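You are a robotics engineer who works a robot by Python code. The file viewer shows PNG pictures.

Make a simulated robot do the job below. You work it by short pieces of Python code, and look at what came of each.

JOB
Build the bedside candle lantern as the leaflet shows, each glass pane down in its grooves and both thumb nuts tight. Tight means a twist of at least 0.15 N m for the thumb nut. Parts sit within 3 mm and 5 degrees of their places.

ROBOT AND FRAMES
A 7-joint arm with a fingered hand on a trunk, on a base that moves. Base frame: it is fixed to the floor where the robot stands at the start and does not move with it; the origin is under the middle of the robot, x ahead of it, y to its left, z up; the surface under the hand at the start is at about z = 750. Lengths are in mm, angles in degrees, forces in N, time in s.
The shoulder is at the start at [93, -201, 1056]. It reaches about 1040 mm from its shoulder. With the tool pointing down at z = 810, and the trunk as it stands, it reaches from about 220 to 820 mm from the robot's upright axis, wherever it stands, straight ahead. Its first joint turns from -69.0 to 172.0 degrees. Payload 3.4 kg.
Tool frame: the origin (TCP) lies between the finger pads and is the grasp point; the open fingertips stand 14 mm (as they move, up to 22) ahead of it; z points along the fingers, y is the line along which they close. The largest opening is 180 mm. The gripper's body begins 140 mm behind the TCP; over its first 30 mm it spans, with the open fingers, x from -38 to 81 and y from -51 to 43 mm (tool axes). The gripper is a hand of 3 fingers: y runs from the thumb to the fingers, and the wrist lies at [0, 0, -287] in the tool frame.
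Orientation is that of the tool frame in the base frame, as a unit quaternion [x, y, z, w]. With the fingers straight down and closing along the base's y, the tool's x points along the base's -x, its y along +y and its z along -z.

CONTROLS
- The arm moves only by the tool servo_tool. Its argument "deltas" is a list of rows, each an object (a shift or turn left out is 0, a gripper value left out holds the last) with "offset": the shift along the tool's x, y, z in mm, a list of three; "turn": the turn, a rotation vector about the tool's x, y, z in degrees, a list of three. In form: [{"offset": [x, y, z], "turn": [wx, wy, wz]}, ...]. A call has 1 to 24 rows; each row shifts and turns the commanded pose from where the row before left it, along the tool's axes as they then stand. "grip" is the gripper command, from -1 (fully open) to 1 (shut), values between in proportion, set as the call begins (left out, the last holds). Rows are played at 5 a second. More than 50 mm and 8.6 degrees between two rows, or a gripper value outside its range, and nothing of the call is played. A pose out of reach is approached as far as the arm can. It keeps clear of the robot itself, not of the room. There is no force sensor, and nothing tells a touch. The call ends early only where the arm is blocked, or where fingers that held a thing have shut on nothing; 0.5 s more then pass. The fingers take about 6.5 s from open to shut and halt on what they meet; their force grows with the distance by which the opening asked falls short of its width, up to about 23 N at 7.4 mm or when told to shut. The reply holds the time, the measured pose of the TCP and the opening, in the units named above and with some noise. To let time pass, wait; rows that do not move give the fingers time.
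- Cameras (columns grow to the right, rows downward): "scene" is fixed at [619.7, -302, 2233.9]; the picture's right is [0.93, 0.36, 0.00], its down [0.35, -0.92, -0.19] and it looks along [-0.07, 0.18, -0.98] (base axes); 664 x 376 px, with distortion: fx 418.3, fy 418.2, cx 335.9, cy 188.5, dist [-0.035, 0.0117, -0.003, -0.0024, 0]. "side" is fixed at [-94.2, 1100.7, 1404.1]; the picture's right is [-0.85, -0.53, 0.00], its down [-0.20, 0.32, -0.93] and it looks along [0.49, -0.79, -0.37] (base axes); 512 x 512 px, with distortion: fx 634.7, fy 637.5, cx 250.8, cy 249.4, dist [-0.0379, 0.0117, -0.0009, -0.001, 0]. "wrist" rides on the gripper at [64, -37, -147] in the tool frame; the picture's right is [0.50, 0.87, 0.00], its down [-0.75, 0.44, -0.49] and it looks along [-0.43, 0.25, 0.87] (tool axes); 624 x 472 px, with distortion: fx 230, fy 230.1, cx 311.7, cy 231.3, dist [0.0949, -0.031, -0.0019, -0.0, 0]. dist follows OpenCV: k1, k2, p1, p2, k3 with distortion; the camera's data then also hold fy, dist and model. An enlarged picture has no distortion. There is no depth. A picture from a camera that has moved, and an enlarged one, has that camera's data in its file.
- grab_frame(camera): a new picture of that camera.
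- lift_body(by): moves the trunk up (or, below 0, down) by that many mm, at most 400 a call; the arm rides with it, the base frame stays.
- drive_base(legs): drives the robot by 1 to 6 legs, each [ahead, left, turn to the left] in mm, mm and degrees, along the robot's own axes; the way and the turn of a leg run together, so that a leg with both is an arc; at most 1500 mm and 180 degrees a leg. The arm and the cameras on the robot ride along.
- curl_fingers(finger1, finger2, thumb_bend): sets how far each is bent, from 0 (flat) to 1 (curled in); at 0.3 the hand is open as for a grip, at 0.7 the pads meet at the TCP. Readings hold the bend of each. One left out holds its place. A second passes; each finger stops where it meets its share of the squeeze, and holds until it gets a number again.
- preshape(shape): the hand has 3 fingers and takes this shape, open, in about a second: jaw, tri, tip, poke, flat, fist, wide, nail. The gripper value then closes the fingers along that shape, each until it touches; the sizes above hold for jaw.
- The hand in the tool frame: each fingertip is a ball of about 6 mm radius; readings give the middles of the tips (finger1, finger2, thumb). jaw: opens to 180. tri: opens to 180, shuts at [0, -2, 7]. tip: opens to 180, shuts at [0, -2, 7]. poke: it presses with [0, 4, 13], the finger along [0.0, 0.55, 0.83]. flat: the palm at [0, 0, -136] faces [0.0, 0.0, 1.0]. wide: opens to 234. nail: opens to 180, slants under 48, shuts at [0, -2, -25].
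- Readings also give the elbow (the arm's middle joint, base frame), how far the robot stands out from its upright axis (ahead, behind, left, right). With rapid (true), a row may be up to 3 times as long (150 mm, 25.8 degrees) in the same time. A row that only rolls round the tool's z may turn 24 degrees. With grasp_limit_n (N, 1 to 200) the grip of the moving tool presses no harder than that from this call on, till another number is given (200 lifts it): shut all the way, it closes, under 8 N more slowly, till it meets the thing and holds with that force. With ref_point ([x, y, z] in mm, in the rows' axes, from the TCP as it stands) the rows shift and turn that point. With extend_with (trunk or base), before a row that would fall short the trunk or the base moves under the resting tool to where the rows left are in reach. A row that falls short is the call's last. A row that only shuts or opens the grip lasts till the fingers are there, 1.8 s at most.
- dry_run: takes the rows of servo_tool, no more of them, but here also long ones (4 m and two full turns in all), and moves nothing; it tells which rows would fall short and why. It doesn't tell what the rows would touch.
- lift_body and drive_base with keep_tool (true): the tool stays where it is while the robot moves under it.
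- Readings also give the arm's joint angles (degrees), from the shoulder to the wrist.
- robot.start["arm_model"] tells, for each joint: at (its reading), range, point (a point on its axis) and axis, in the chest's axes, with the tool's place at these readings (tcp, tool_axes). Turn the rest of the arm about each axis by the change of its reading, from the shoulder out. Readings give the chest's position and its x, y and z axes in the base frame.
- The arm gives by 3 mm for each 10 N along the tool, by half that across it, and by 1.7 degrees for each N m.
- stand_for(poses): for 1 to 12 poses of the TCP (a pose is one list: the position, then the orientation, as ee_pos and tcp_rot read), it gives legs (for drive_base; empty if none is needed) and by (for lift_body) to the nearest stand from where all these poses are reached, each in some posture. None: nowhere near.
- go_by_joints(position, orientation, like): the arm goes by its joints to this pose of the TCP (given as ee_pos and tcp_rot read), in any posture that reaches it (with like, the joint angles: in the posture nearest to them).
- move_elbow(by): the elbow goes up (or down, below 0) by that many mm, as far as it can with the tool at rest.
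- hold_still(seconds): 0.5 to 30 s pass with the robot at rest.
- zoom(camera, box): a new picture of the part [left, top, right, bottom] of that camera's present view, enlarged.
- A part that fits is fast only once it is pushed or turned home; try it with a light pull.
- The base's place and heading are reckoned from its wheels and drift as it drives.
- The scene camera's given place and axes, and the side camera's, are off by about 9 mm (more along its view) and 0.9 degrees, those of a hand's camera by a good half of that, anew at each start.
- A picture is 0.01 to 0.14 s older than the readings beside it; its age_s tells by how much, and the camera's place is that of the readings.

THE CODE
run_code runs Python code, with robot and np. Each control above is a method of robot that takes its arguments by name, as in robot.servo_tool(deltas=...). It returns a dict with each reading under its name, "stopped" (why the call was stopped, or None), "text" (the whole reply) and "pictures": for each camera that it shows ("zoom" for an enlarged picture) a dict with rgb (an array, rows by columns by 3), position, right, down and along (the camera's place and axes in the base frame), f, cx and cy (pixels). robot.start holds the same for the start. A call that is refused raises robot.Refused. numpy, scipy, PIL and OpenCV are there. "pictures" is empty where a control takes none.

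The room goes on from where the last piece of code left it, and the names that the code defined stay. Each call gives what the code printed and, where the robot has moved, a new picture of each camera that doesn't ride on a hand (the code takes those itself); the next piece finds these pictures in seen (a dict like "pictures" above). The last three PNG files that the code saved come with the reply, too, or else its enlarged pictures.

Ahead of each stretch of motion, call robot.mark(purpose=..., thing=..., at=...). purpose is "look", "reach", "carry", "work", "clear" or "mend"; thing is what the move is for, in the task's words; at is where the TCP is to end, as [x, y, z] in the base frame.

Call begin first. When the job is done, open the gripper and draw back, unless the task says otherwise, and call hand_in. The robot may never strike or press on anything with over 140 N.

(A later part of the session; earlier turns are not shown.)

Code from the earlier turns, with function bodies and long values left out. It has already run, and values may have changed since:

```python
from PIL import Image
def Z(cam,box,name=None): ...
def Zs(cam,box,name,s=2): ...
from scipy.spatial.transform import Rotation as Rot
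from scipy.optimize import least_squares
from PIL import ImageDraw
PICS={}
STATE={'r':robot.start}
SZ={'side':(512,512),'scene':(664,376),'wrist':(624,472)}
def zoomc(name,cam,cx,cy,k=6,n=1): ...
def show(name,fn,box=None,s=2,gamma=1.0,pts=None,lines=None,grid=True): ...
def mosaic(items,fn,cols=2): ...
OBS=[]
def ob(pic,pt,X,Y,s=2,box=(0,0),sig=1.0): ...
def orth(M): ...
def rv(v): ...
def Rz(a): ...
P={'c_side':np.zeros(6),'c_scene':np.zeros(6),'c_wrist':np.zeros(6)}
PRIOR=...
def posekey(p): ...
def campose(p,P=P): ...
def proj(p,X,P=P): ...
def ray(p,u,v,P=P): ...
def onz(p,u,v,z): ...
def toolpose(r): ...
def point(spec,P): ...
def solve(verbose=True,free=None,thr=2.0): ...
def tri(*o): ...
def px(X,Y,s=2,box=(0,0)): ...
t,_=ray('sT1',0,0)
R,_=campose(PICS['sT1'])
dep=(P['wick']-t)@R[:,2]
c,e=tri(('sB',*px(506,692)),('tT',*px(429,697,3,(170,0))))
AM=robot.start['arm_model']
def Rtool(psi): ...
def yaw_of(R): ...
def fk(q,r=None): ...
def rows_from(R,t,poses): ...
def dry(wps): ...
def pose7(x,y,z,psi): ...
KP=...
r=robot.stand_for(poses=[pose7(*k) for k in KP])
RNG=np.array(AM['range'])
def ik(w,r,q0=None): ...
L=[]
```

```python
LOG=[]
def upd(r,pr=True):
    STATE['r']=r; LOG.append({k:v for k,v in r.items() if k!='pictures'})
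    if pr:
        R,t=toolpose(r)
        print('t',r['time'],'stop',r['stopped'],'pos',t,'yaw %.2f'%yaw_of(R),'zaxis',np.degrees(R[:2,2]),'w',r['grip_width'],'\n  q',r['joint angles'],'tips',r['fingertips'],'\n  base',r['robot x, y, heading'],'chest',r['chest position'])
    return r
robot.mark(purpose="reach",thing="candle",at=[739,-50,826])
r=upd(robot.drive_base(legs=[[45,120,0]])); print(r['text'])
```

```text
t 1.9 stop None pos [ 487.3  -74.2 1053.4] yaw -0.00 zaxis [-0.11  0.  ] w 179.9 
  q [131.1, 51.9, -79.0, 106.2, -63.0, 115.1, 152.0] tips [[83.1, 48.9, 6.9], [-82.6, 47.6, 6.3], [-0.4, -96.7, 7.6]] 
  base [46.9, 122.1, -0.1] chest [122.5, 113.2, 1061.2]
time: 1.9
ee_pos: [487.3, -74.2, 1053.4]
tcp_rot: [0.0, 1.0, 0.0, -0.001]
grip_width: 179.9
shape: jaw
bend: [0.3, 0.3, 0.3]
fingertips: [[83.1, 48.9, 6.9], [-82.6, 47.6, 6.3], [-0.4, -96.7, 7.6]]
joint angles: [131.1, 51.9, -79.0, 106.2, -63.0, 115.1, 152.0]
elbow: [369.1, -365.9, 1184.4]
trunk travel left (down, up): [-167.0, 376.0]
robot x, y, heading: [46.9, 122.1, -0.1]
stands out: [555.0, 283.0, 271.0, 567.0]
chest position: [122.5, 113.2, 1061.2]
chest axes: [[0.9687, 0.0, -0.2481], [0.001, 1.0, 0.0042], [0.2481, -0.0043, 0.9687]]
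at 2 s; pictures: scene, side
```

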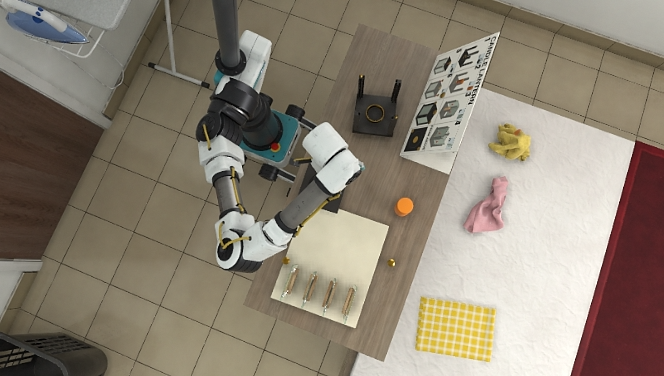

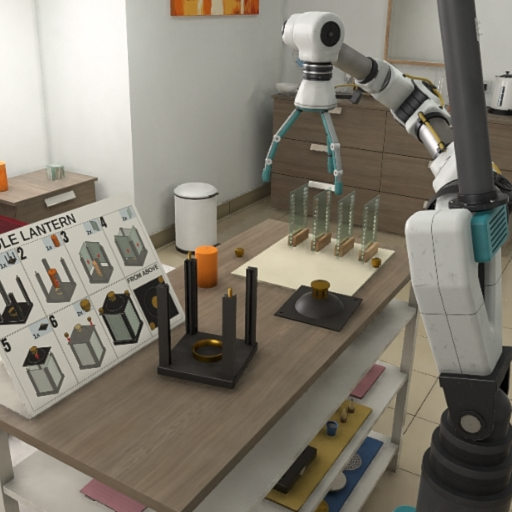

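```python
FULL={c:dict(robot.start['pictures'][c],cam=c) for c in('side','scene')}
def wfull(tag):
    p=dict(robot.grab_frame(camera='wrist')['pictures']['wrist']); p['cam']='wrist'; p['state']=STATE['r']; PICS[tag]=p; FULL['wrist']=p
    R,t=toolpose(STATE['r']); print('cam in tool',R.T@(p['position']-t))
    return p
def zoomat(name,cam,X,k=6,n=1):
    u,v=proj(FULL[cam],X); return zoomc(name,cam,u,v,k,n)
MOS={}
def survey(tag,specs,fn='b.png',cam='wrist',k=5,h=32,s=4,cols=5,gamma=.7):
    items=[]
    for i,sp in enumerate(specs):
        X=point(sp,P); R,t=campose(FULL[cam]); q=(X-t)@R
        if q[2]<=0 or np.hypot(*q[:2])/q[2]>1.6: continue
        u,v=proj(FULL[cam],X); W,H=SZ[cam]
        if not(3<u<W-3 and 3<v<H-3): continue
        nm=f'{tag}_{i}'; zoomc(nm,cam,u,v,k,2); u,v=proj(nm,X)
        box=[int(u)-h,int(v)-h,int(u)+h,int(v)+h]
        im=show(nm,None,box=box,s=s,gamma=gamma,grid=False)
        d=ImageDraw.Draw(im); x,y=(u-box[0]+.5)*s-.5,(v-box[1]+.5)*s-.5; d.ellipse([x-1.5,y-1.5,x+1.5,y+1.5],fill=(255,0,0)); d.text((3,3),str(sp),fill=(255,255,0)); d.rectangle([0,0,2*h*s,2*h*s],outline=(0,0,0))
        items.append((nm,sp,box,im))
    w=2*h*s; M=Image.new('RGB',(w*cols,w*((len(items)+cols-1)//cols)))
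    for j,it in enumerate(items): M.paste(it[3],((j%cols)*w,(j//cols)*w))
    M.save(fn); MOS[tag]=(items,w,cols,s)
def picks(tag,XY,sig=1.0):
    items,w,cols,s=MOS[tag]
    for q in XY:
        X,Y=q[:2]; nm,sp,box,_=items[int(Y//w)*cols+int(X//w)]
        ob(nm,sp,X%w,Y%w,s,box[:2],q[2] if len(q)>2 else sig)
LM=['R1','R2','R3','R4','H2','H4','M1','M2',('tab','T1'),('tab','T2'),('tab','T3')]
POSTS=[('post',n,6,6,0) for n in 'ABCD']+[('post',n,0,0,'tip') for n in 'AC']
wfull('w1'); show('w1','a.png'); survey('w1',LM+['wick']+POSTS)
```

```text
cam in tool [  63.3   -35.4  -147.47]
at 2 s; pictures: a.png, b.png
```

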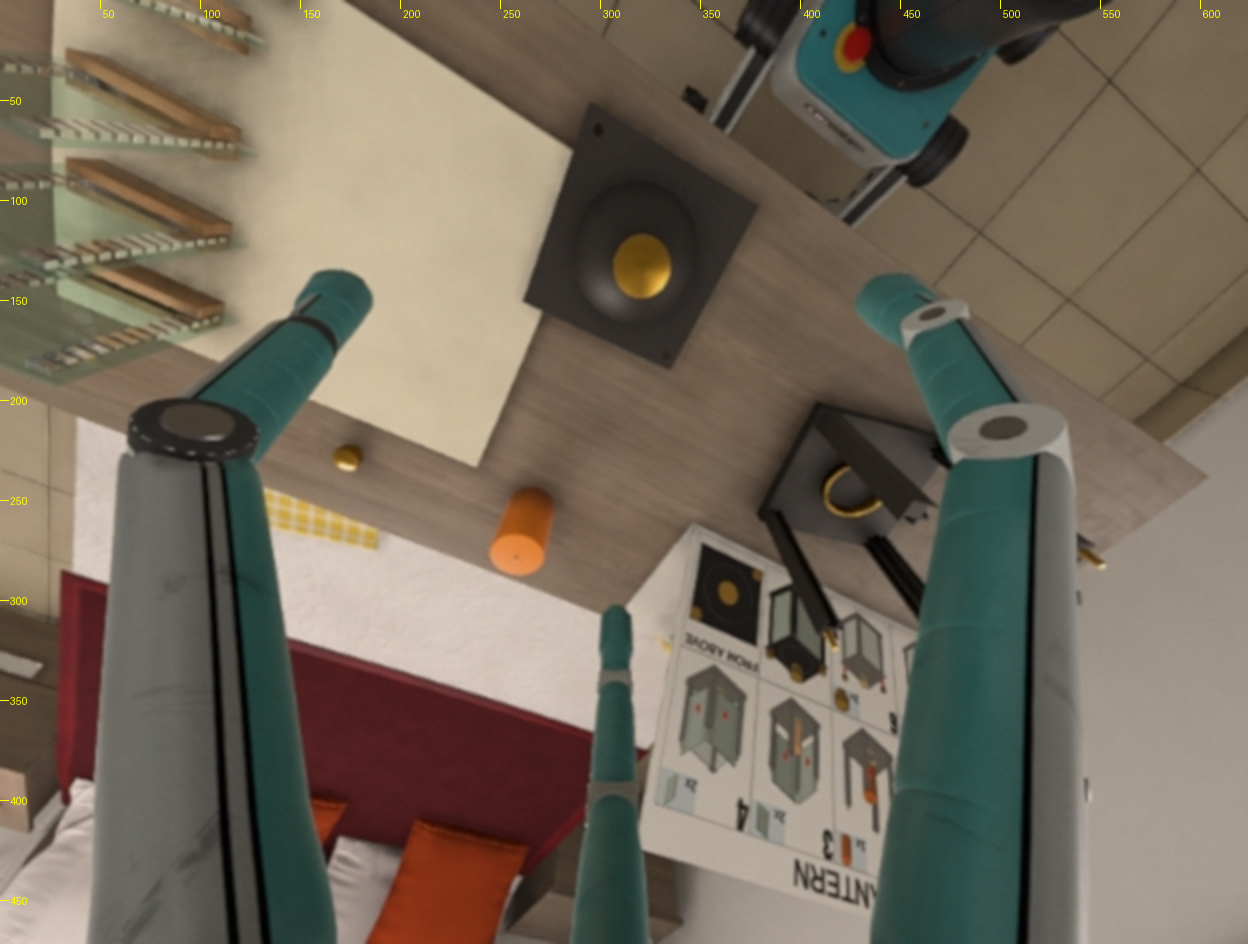

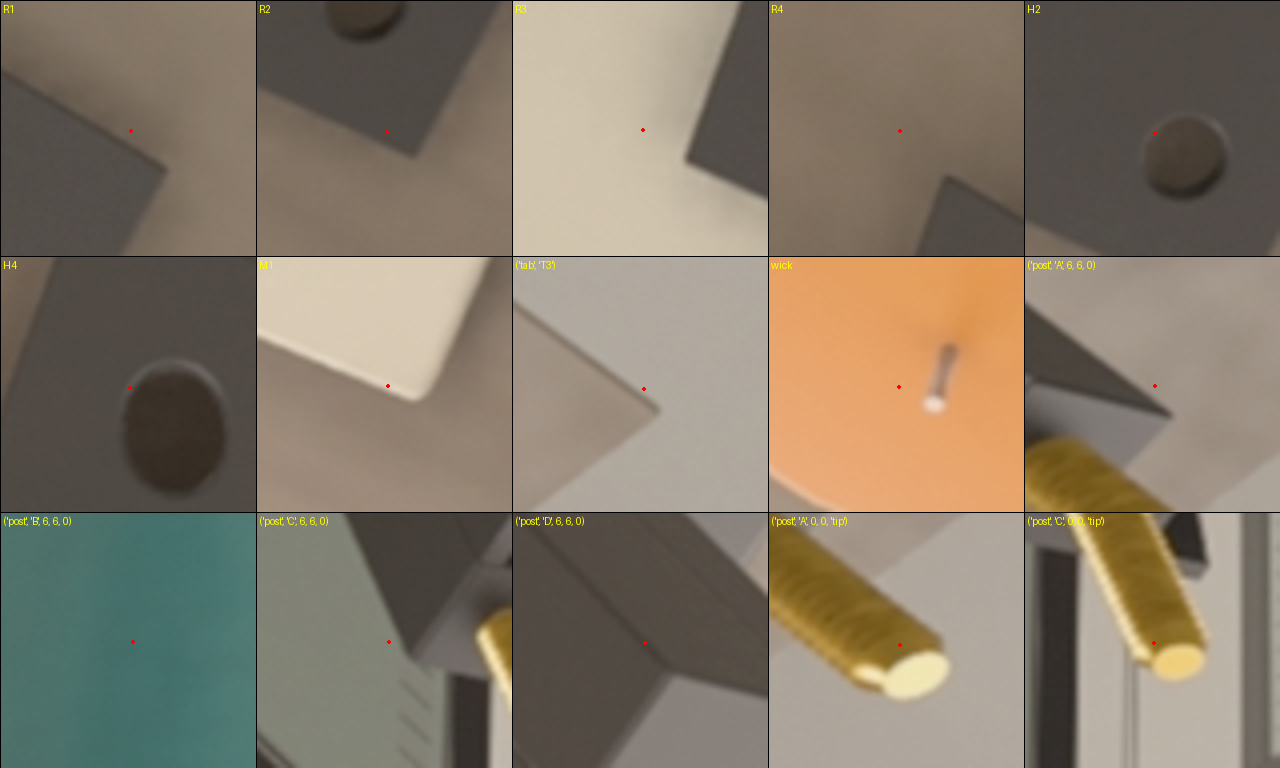

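```python
picks('w1',[(169,170),(416,158),(684,161),(946,175),(1185,156),(174,427),(421,405,1.5),(661,410),(934,404),(1173,415),(410,655),(671,671),(916,676),(1179,662)])
k0=posekey(PICS['w0roof']); PRIOR[k0]=(np.zeros(6),np.array([6,6,.5,.08,.08,.6]))
OBS[:]=[o if not(isinstance(o[1],tuple) and o[1][0]=='fix') else (o[0],(lambda X:(lambda Q: PICS['w0roof']['position']+Q[k0][:3]+rv(Q[k0][3:])@(X-PICS['w0roof']['position'])))(np.array(o[1][1])),)+o[2:] for o in OBS]
SD=solve()
for k in P: print(k,P[k],SD[k])
from scipy.spatial.transform import Slerp
def path_pts(W,rad):
    W=[np.array(w,float) for w in W]; pts=[W[0]]
    rad=np.broadcast_to(rad,max(len(W)-2,0)) if len(W)>2 else []
    for i in range(1,len(W)-1):
        a,b,c=W[i-1],W[i],W[i+1]; la=np.linalg.norm(a-b); lc=np.linalg.norm(c-b)
        ra=min(rad[i-1],la*(1 if i==1 else .5)); rc=min(rad[i-1],lc*(1 if i==len(W)-2 else .5))
        p0=b+(a-b)/la*ra; p2=b+(c-b)/lc*rc
        for s in np.linspace(0,1,20): pts.append((1-s)**2*p0+2*s*(1-s)*b+s*s*p2)
    pts.append(W[-1]); pts=np.array(pts); d=np.r_[0,np.cumsum(np.linalg.norm(np.diff(pts,axis=0),axis=1)+1e-9)]
    return pts,d
def ease(n,a=.3):
    t=(np.arange(2000)+.5)/2000; v=np.minimum(1,np.minimum(t,1-t)/a); v=.12+.88*v; s=np.r_[0,np.cumsum(v)]; s/=s[-1]
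    return np.interp(np.arange(1,n+1)/n,np.linspace(0,1,2001),s)
def plan(W,Rend=None,v=42,rad=50,rot=(0,1),nmin=1,start=None,wmax=8.2):
    R,t=start if start is not None else toolpose(STATE['r'])
    if Rend is None: Rend=R
    elif np.isscalar(Rend): Rend=Rtool(Rend)
    pts,d=path_pts([t]+list(W),rad); w=np.degrees(Rot.from_matrix(R.T@Rend).as_rotvec())
    for n in range(nmin,200):
        S=ease(n); poses=[]
        for s in S:
            u=np.clip((s-rot[0])/(rot[1]-rot[0]),0,1)
            poses.append((R@rv(w*u),np.array([np.interp(s*d[-1],d,pts[:,k]) for k in range(3)])))
        rows=rows_from(R,t,poses)
        if max(np.linalg.norm(q['offset']) for q in rows)<=v and max(np.linalg.norm(q['turn']) for q in rows)<=wmax: return rows
def G(w): return float(np.clip(1-w/90,-1,1))
def play(rows,pr=True,**kw):
    for i in range(0,len(rows),24):
        r=upd(robot.servo_tool(deltas=rows[i:i+24],**kw),pr and i+24>=len(rows))
        if r['stopped']: print('STOPPED',r['text']); break
    return r
def go(W,Rend=None,v=42,rad=50,rot=(0,1),nmin=1,start=None,**kw):
    rows=plan(W,Rend,v,rad,rot,nmin,start); print(len(rows),'rows to',np.array(W[-1]))
    return play(rows,**kw)
c=P['wick'].copy()
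robot.mark(purpose="reach",thing="candle",at=[float(c[0]),float(c[1]),float(c[2]-30)])
r=go([[c[0]-30,c[1],960],[c[0],c[1],885]],74,rad=80,grip=G(80),nmin=16)
print(r['text'], r['pictures'].keys())
wfull('w2'); show('w2','a.png'); survey('w2',LM+['wick']+POSTS)
```

```text
rms 0.4650746736851645
c_side [-4.03 -1.42 24.9   0.32  0.51 -0.95] [4.48 1.87 7.36 0.05 0.19 0.09]
c_scene [ 3.44 -2.38 17.58 -0.75 -1.2  -0.29] [3.4  3.18 6.64 0.14 0.14 0.2 ]
c_wrist [ 1.27 -2.69  0.22 -0.07  0.19 -0.13] [1.81 1.27 1.44 0.11 0.12 0.18]
R1 [372.31  -7.56 757.29] [1.44 1.9  2.12]
R2 [523.01   4.56 757.1 ] [1.32 1.88 2.13]
R3 [ 535.11 -146.21  766.42] [1.38 1.98 2.1 ]
R4 [ 384.39 -158.11  766.51] [1.45 2.03 2.09]
H2 [512.09  -8.48 758.39] [1.31 1.87 2.12]
H4 [ 395.4  -145.16  766.04] [1.42 2.   2.09]
wick [740.   -46.   850.59] [1.92 2.02 1.75]
M1 [ 719.73 -119.9   761.04] [1.9  2.09 2.13]
M2 [ 430.59 -496.62  760.83] [2.08 3.3  2.17]
T1 [ 351.85 -554.75] [2.32 3.62]
T2 [ 863.79 -551.77] [3.17 3.74]
T3 [342.97 566.93] [2.64 4.13]
ztab [753.16] [2.18]
base [529.02 238.35  14.31] [1.56 2.32 0.21]
bdim [ 63.56 931.09  16.09] [0.36 1.45 0.2 ]
n_378.5_-230.0_1201.6 [ 0.98  4.08 -0.19  0.01  0.03 -0.02] [0.86 0.91 0.4  0.06 0.07 0.07]
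n_424.3_-109.6_1201.0 [-0.02 -0.01  0.08 -0.   -0.01  0.  ] [0.3  0.3  0.28 0.05 0.05 0.05]
16 rows to [740. -46. 885.]
t 5.6 stop None pos [740.2 -47.3 886. ] yaw 73.99 zaxis [0.09 0.07] w 79.3 
  q [119.0, 34.2, -97.4, 69.1, -79.2, 95.1, 50.6] tips [[39.9, 22.7, 9.0], [-39.9, 22.9, 8.8], [0.0, -45.8, 7.9]] 
  base [47.0, 121.6, -0.1] chest [124.3, 113.7, 1061.4]
time: 5.6
ee_pos: [740.2, -47.3, 886.0]
tcp_rot: [-0.602, 0.799, 0.0, 0.001]
grip_width: 79.3
shape: jaw
bend: [0.52, 0.52, 0.52]
fingertips: [[39.9, 22.7, 9.0], [-39.9, 22.9, 8.8], [0.0, -45.8, 7.9]]
joint angles: [119.0, 34.2, -97.4, 69.1, -79.2, 95.1, 50.6]
elbow: [464.4, -274.5, 1139.2]
joints allow a turn about the tool's z of: [120.0, -220.0]
trunk travel left (down, up): [-167.0, 376.0]
robot x, y, heading: [47.0, 121.6, -0.1]
stands out: [781.0, 282.0, 271.0, 471.0]
chest position: [124.3, 113.7, 1061.4]
chest axes: [[0.9686, -0.0002, -0.2485], [0.0012, 1.0, 0.0039], [0.2485, -0.0041, 0.9686]] dict_keys([])
cam in tool [  63.14  -36.36 -147.56]
at 6 s; pictures: scene, side, a.png, b.png
```

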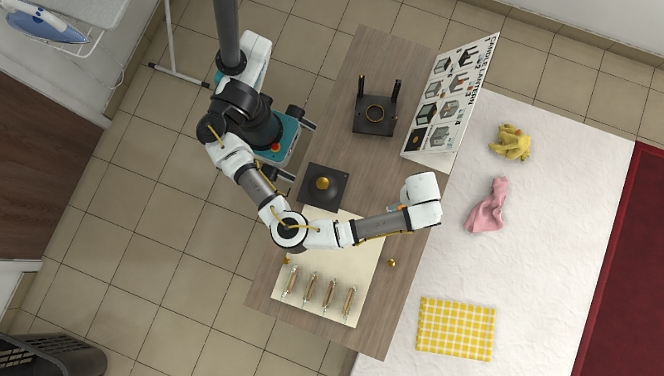

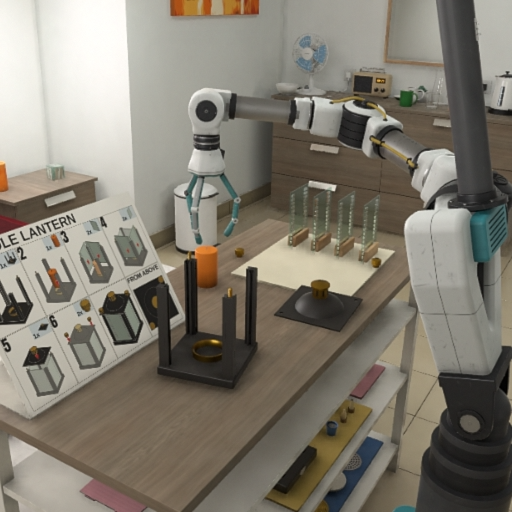

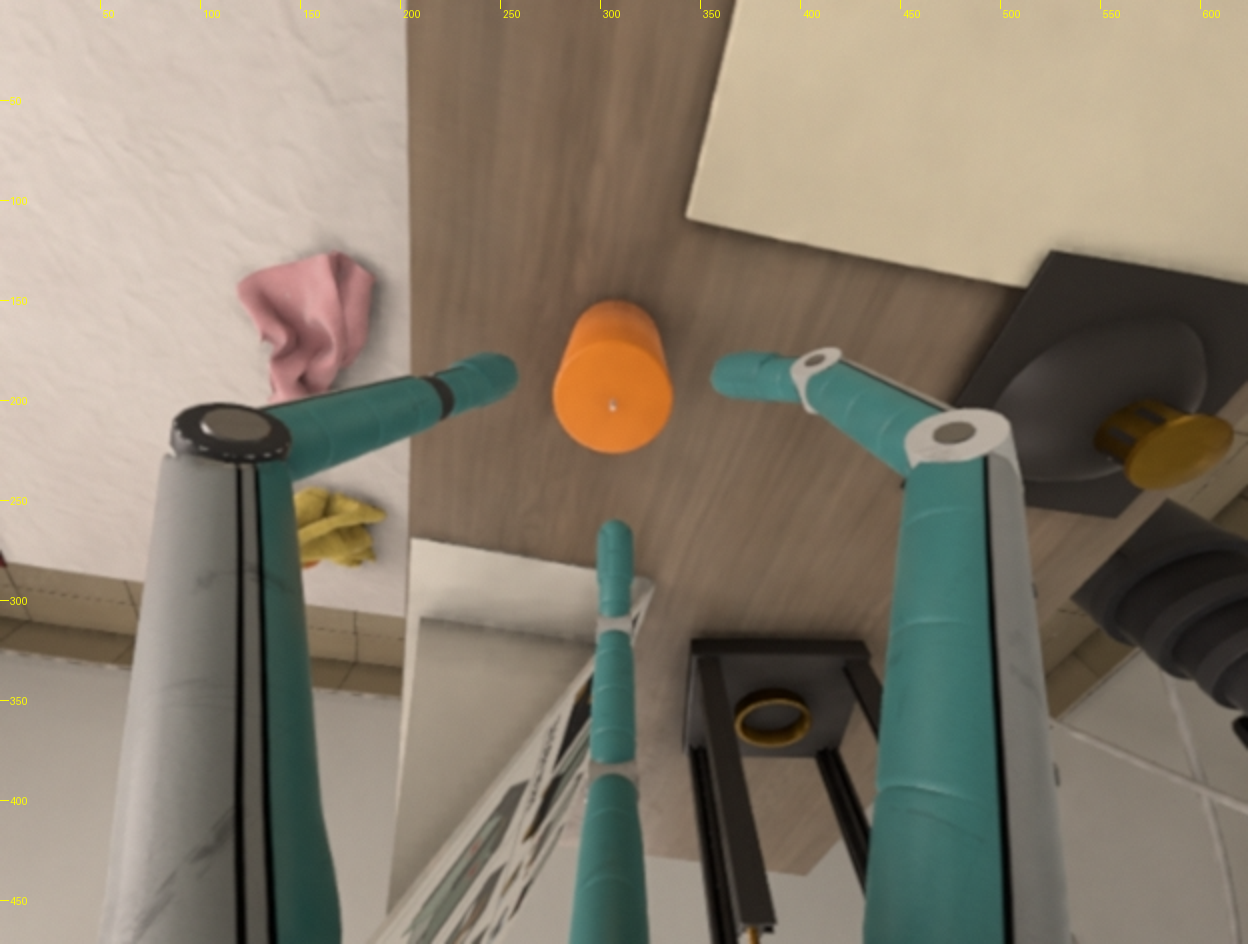

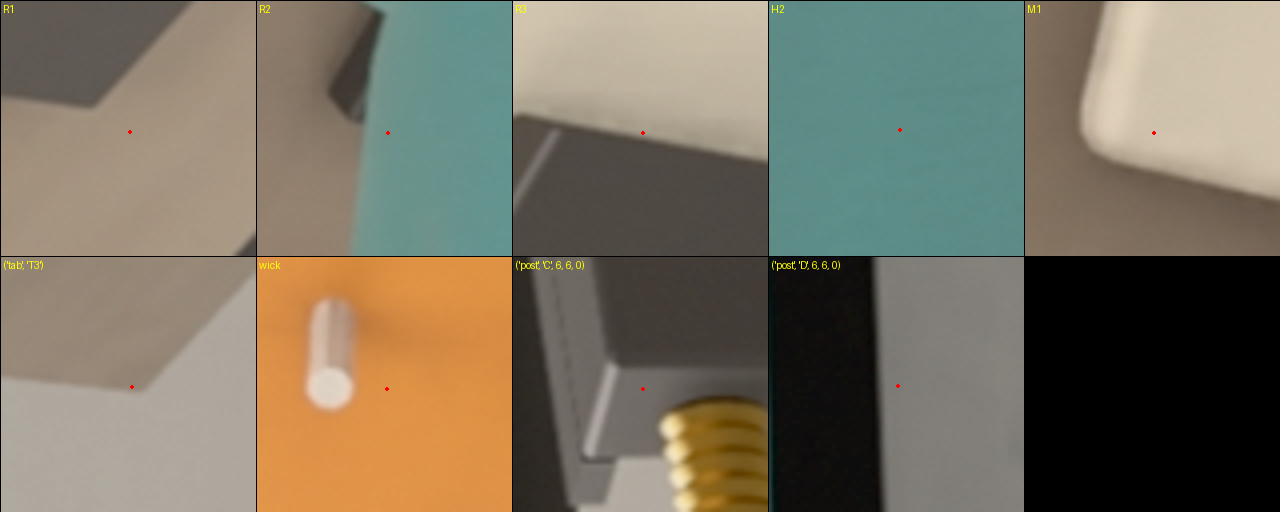

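```python
picks('w2',[(93,108),(356,123,1.5),(560,128),(1080,153,4),(142,392),(330,388),(611,364)])
SD=solve()
for k in P: print(k,P[k],SD[k])
R,t=toolpose(STATE['r'])
zoomc('w2f','wrist',308,215,3.2,2); zoomat('s2f','side',t+[0,0,20],6,2)
def tipsW(r=None):
    r=r or STATE['r']; R,t=toolpose(r); return t+np.array(r['fingertips'])@R.T
show('w2f','a.png',pts=proj('w2f',tipsW())); show('s2f','b.png',pts=proj('s2f',tipsW()))
```

```text
rms 0.5388053507798636
  out sT2 ('post', 'A', 6, -12, 0) [327. 314.] [-2.01  0.08]
c_side [-3.9   0.51 14.11  0.33  0.45 -1.01] [3.95 1.43 3.38 0.04 0.17 0.08]
c_scene [ 6.03 -4.16  9.19 -0.8  -1.29 -0.35] [3.23 2.77 3.41 0.11 0.13 0.18]
c_wrist [ 2.01 -1.79 -0.93  0.06  0.17 -0.1 ] [1.01 0.89 1.15 0.07 0.1  0.17]
R1 [371.04  -6.76 754.94] [0.84 1.   1.42]
R2 [522.77   5.74 754.95] [0.67 0.68 1.43]
R3 [ 535.37 -145.97  764.01] [0.97 0.87 1.4 ]
R4 [ 383.39 -158.26  764.5 ] [1.09 1.13 1.46]
H2 [511.87  -7.35 756.12] [0.71 0.72 1.45]
H4 [ 394.47 -145.2   764.  ] [1.05 1.09 1.46]
wick [741.56 -44.7  848.95] [0.83 0.74 1.32]
M1 [ 721.28 -119.24  758.7 ] [1.04 0.87 1.49]
M2 [ 430.46 -499.32  758.93] [2.02 1.84 1.55]
T1 [ 351.17 -557.91] [2.23 2.13]
T2 [ 866.86 -554.04] [2.41 1.99]
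T3 [340.8  571.06] [1.8  1.97]
ztab [751.32] [1.51]
base [528.78 241.42  14.38] [0.72 0.68 0.19]
bdim [ 64.02 929.97  16.21] [0.18 1.19 0.18]
n_378.5_-230.0_1201.6 [ 0.95  3.08 -0.19  0.02  0.01  0.11] [0.82 0.68 0.39 0.06 0.07 0.08]
n_424.3_-109.6_1201.0 [ 0.01 -0.   -0.02 -0.   -0.04  0.12] [0.29 0.3  0.27 0.04 0.05 0.07]
n_757.5_-118.2_1033.5 [-0.03 -0.02  0.1  -0.03  0.01 -0.1 ] [0.3  0.3  0.29 0.05 0.05 0.07]
at 6 s; pictures: a.png, b.png
```

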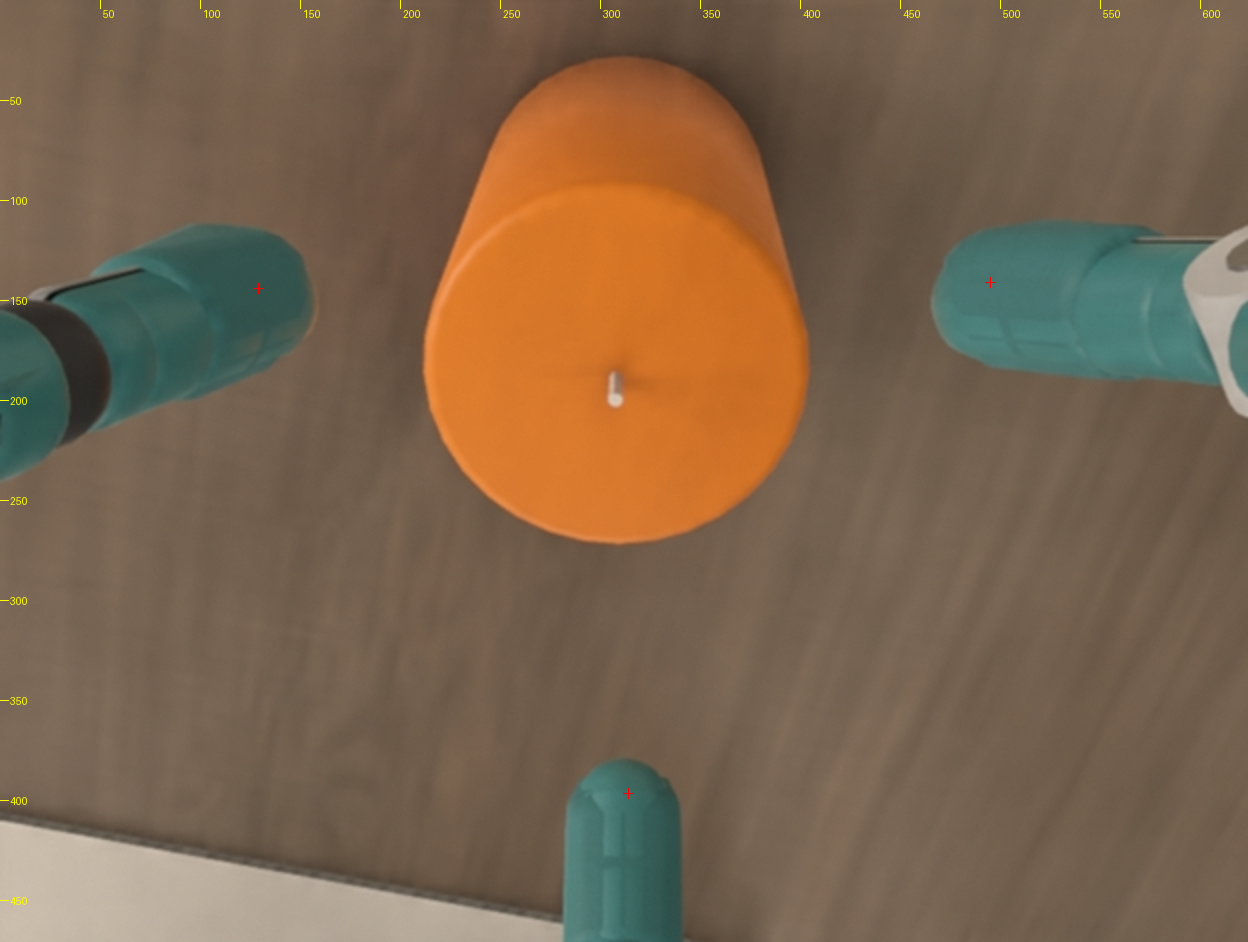

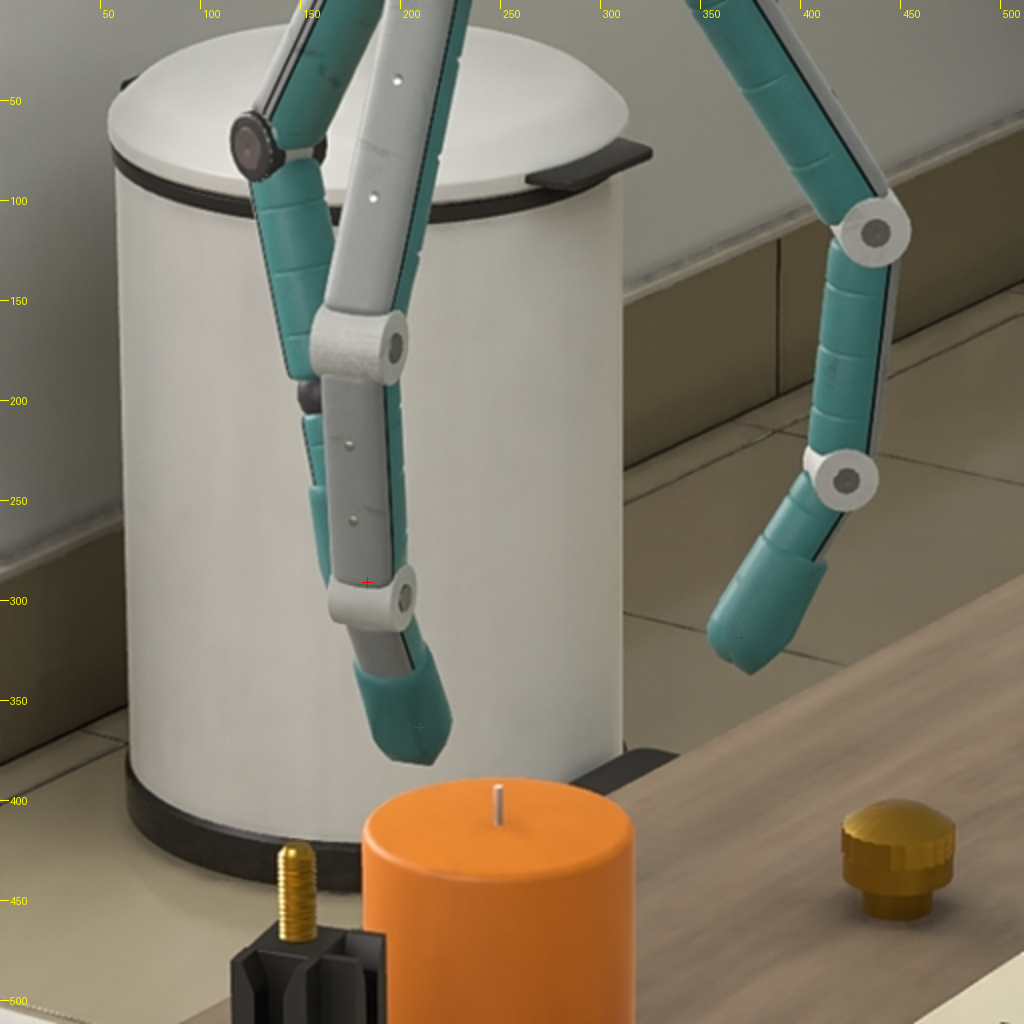

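```python
c=P['wick'].copy()
robot.mark(purpose="reach",thing="candle",at=[741.3,-45.0,830.0])
r=go([[741.3,-45,830]],74,v=18)
ZR={'offset':[0,0,0]}
r=play([ZR],grip=1,grasp_limit_n=12)
wfull('w3'); R,t=toolpose(r)
zoomc('w3f','wrist',308,215,3.2,2); zoomat('s3f','side',t+[0,0,-20],6,2)
show('w3f','a.png',pts=proj('w3f',tipsW())); show('s3f','c.png',pts=proj('s3f',tipsW())); survey('w3',LM+POSTS)
```

```text
5 rows to [741.3 -45.  830. ]
t 7.6 stop None pos [740.4 -44.1 830.5] yaw 74.06 zaxis [0.09 0.07] w 79.3 
  q [114.6, 34.7, -98.2, 71.1, -81.4, 90.6, 51.7] tips [[39.9, 22.7, 9.0], [-39.9, 22.9, 8.8], [0.0, -45.8, 7.9]] 
  base [47.0, 121.6, -0.1] chest [124.3, 113.7, 1061.4]
t 9.6 stop None pos [740.5 -44.2 830.1] yaw 74.06 zaxis [-0.07  0.09] w 49.5 
  q [114.6, 34.6, -98.2, 71.0, -81.4, 90.6, 51.7] tips [[26.6, 15.4, 6.3], [-24.0, 13.8, 7.2], [0.4, -31.2, 7.4]] 
  base [46.9, 121.6, -0.1] chest [124.5, 113.6, 1061.4]
cam in tool [  61.87  -35.58 -148.53]
at 10 s; pictures: scene, side, a.png, c.png, b.png
```

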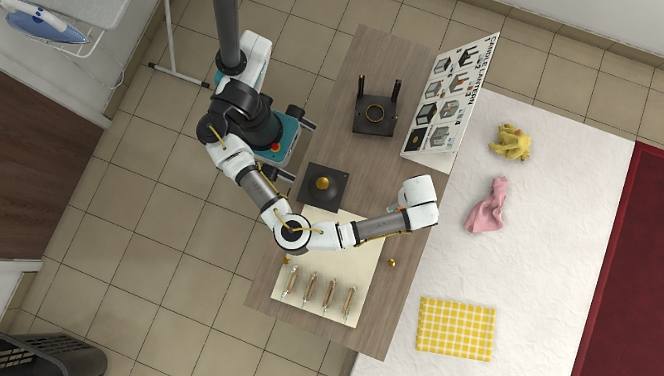

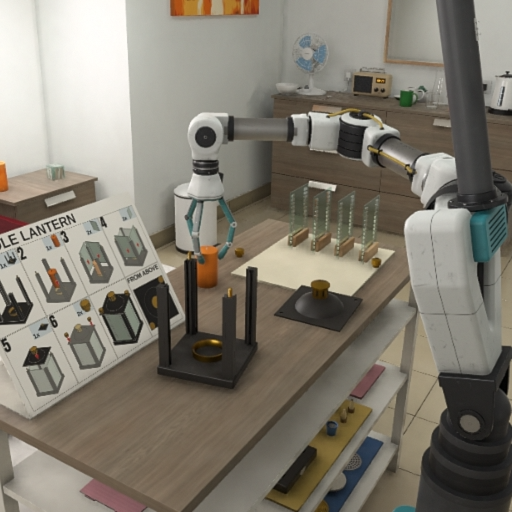

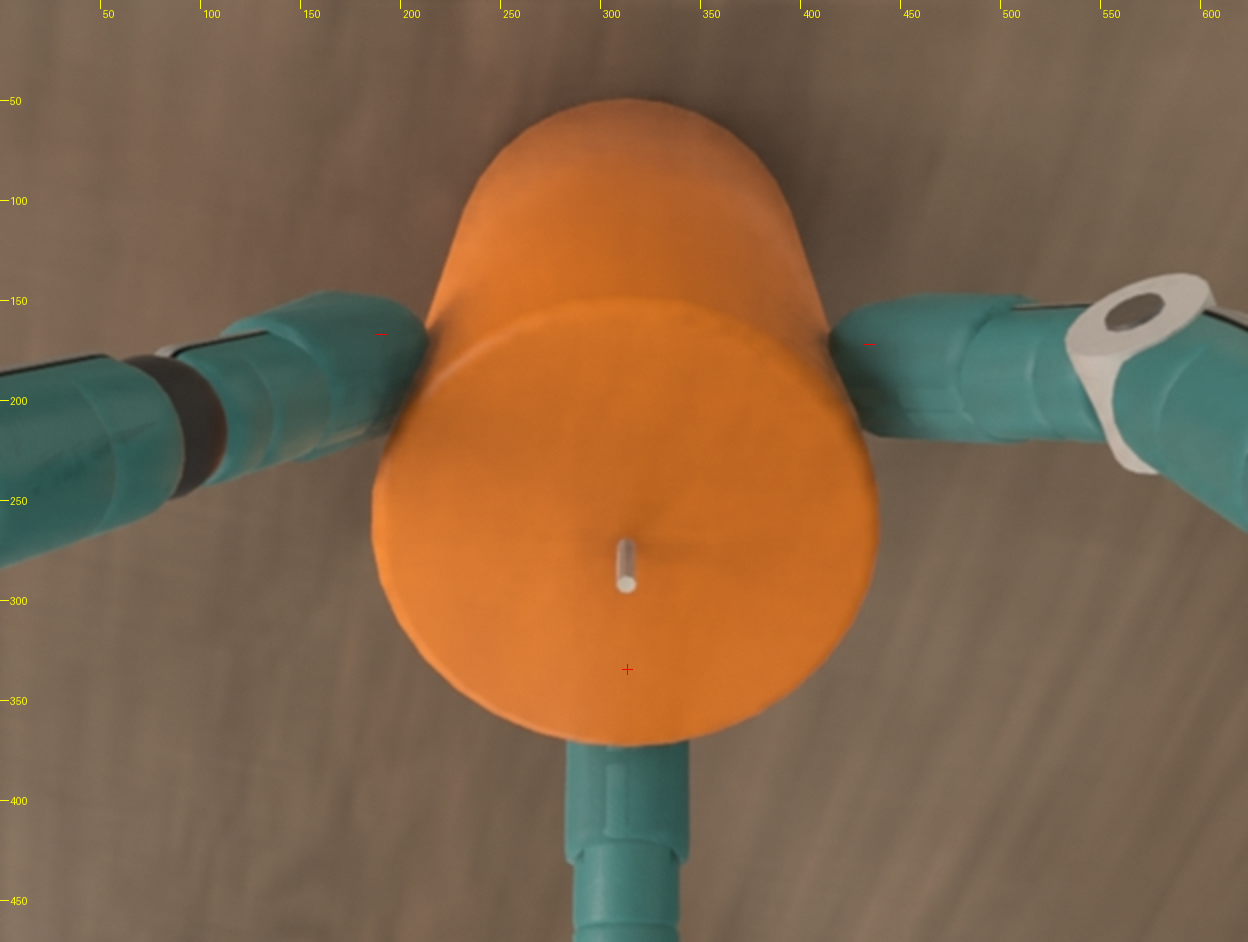

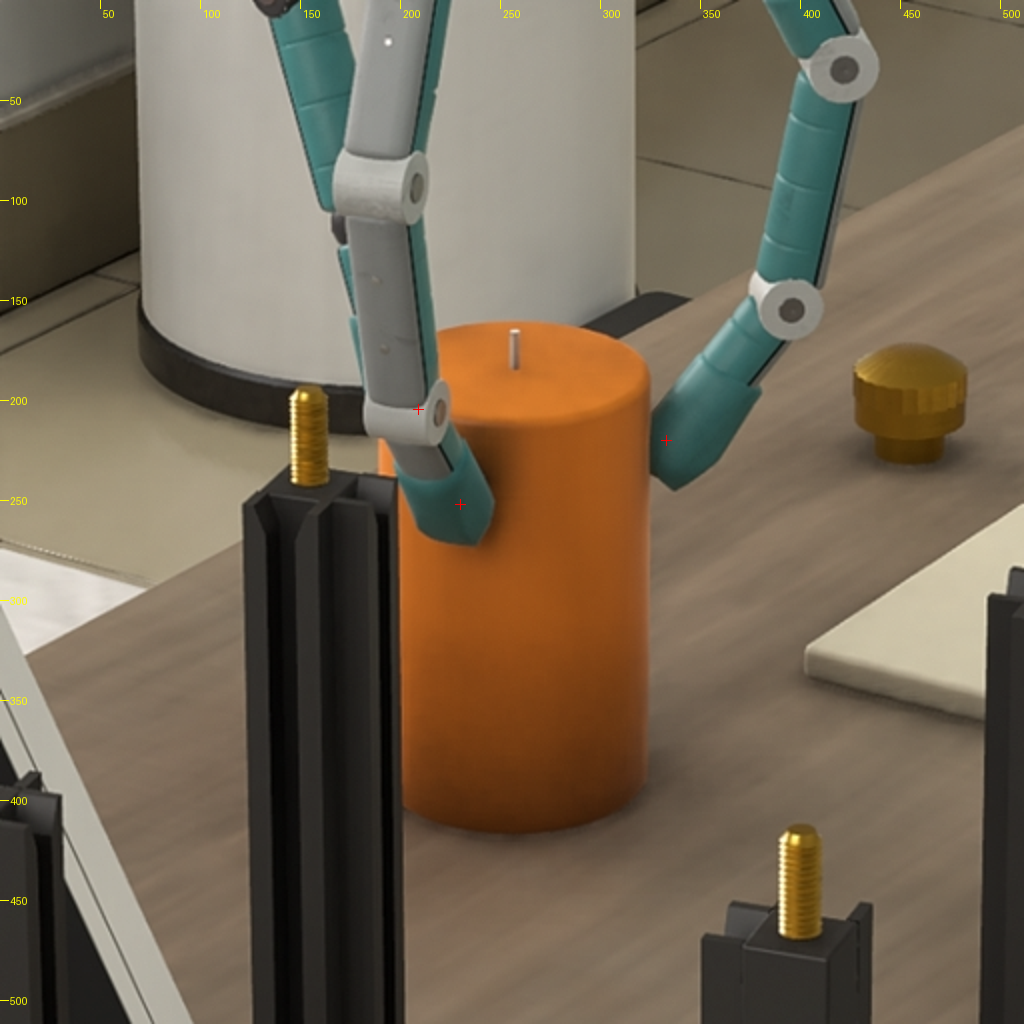

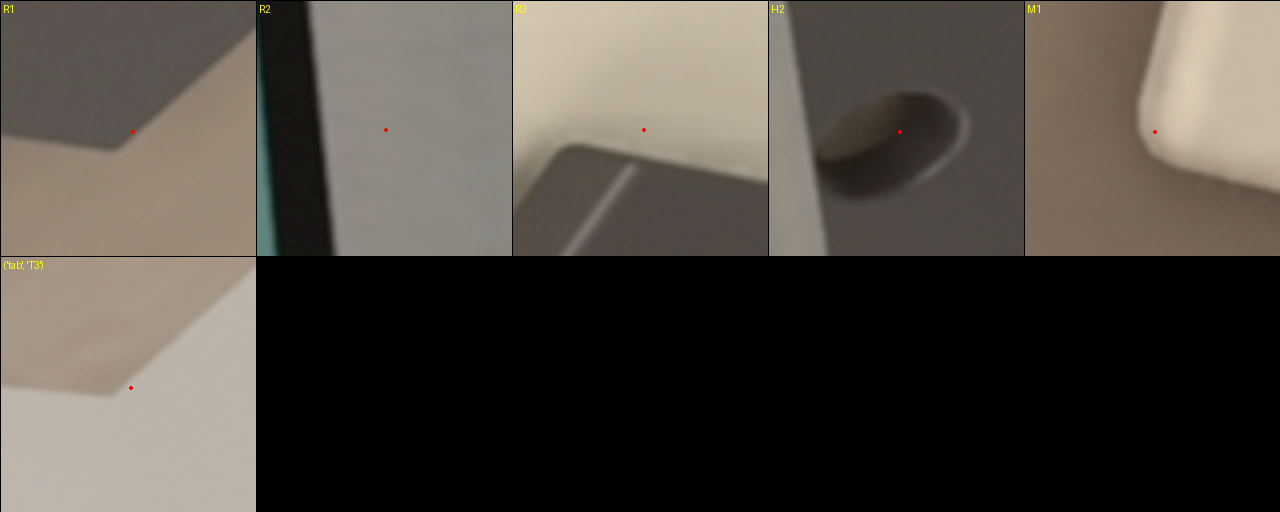

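```python
picks('w3',[(116,153),(640,159),(886,146,1.5),(1136,158,4),(113,396)])
MNT=np.array([63.8,-36.8,-147.4]); 
_ca=np.array([-0.4253,0.246,0.871]); _ca[:2]=np.hypot(*_ca[:2])*np.array([-np.cos(np.pi/6),.5]); _ca/=np.linalg.norm(_ca); _cr=np.array([.5,np.cos(np.pi/6),0]); MR=np.array([_cr,np.cross(_ca,_cr),_ca]).T
def pic_tool(p):
    campose(p); R=p['_R']@MR.T; return R,p['position']-R@MNT
for n in ['w0roof','w1','w2','w3']:
    R,t=pic_tool(PICS[n]); R2,t2=toolpose(PICS[n]['state']); print(n,t2-t,np.degrees(Rot.from_matrix(R2@R.T).as_rotvec()))
def campose(p,P=P):
    if '_R' not in p: p['_R']=orth(np.array([p['right'],p['down'],p['along']]).T)
    R0=p['_R']; c=P['c_'+p['cam']]
    t=p['position']+R0@c[:3]; R=R0@rv(c[3:])
    if p['cam']=='wrist' and posekey(p) in P:
        tcp=p['position']-R0@MR.T@MNT; n=P[posekey(p)]; D=rv(n[3:]); t=tcp+n[:3]+D@(t-tcp); R=D@R
    return R,t
def regpose(p):
    R,t=pic_tool(p); R2,t2=toolpose(p['state']); m=.5*np.r_[t2-t,np.degrees(Rot.from_matrix(R2@R.T).as_rotvec())]
    PRIOR[posekey(p)]=(m,np.array([.45,.45,.45,.12,.12,.12])); P.setdefault(posekey(p),m.copy())
def besttool(p,P=P):
    if isinstance(p,str): p=PICS[p]
    R,t=pic_tool(p); n=P[posekey(p)]; return rv(n[3:])@R,t+n[:3]
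for n in ['w1','w2','w3']: regpose(PICS[n])
def wfull(tag):
    p=dict(robot.grab_frame(camera='wrist')['pictures']['wrist']); p['cam']='wrist'; p['state']=STATE['r']; PICS[tag]=p; FULL['wrist']=p
    regpose(p); print('reading - picture',2*PRIOR[posekey(p)][0]); return p
SD=solve()
for k in P:
    if k[0] in 'cnbz': print(k,P[k],SD[k])
b=P['base']
robot.mark(purpose="carry",thing="candle",at=[float(b[0]),float(b[1]),847.])
r=go([[740.5,-44.2,930],[640,90,1050],[b[0],b[1],1055],[b[0],b[1],1005]],104.3,rad=[70,80,40],rot=(.1,.9))
wfull('w4'); show('w4','a.png'); survey('w4',LM+POSTS+[('post',n,-6,-6,0) for n in 'ABCD'])
R,t=toolpose(r); zoomat('s4f','side',t+[0,0,-30],6,2); show('s4f','c.png',pts=proj('s4f',tipsW()))
```

```text
w0roof [ 0.53 -0.85 -0.9 ] [-0.02 -0.01 -0.  ]
w1 [-0.51 -1.55 -0.11] [-0.07 -0.01  0.03]
w2 [ 0.43 -0.91 -0.26] [-0.06 -0.08  0.01]
w3 [ 0.8  -2.35 -1.23] [-0.07 -0.04 -0.05]
rms 0.513459148034681
c_side [-3.76  0.4  13.64  0.33  0.45 -0.99] [3.98 1.47 3.44 0.05 0.17 0.09]
c_scene [ 4.34 -2.89  8.18 -0.76 -1.23 -0.34] [3.19 2.85 3.46 0.11 0.13 0.18]
c_wrist [ 2.34 -1.78 -1.02  0.02  0.2  -0.09] [1.04 0.94 1.16 0.08 0.11 0.17]
ztab [750.97] [1.49]
base [528.69 241.31  14.38] [0.76 0.71 0.19]
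bdim [ 64.08 930.02  16.23] [0.18 1.2  0.18]
n_378.5_-230.0_1201.6 [ 0.7   2.4  -0.28  0.    0.01  0.09] [0.82 0.7  0.41 0.06 0.07 0.09]
n_424.3_-109.6_1201.0 [-0.22 -0.77 -0.08  0.   -0.08  0.1 ] [0.43 0.44 0.36 0.07 0.08 0.08]
n_757.5_-118.2_1033.5 [ 0.35 -0.55  0.17 -0.08 -0.06 -0.18] [0.37 0.35 0.38 0.07 0.08 0.09]
n_757.9_-113.7_978.5 [ 0.17 -1.12 -0.64 -0.03 -0.01  0.06] [0.39 0.35 0.41 0.08 0.09 0.09]
17 rows to [ 528.69  241.31 1005.  ]
t 13.4 stop None pos [ 530.5  243.7 1003.7] yaw 104.06 zaxis [-0.05 -0.25] w 49.2 
  q [131.9, 7.8, -90.0, 82.6, -63.3, 97.2, 62.3] tips [[26.6, 15.4, 6.3], [-24.0, 13.8, 7.2], [0.4, -31.2, 7.4]] 
  base [43.5, 116.1, 0.3] chest [123.5, 116.9, 1059.6]
reading - picture [ 0.97 -1.69 -1.43 -0.06 -0.06  0.02]
at 13 s; pictures: scene, side, a.png, b.png, c.png
```

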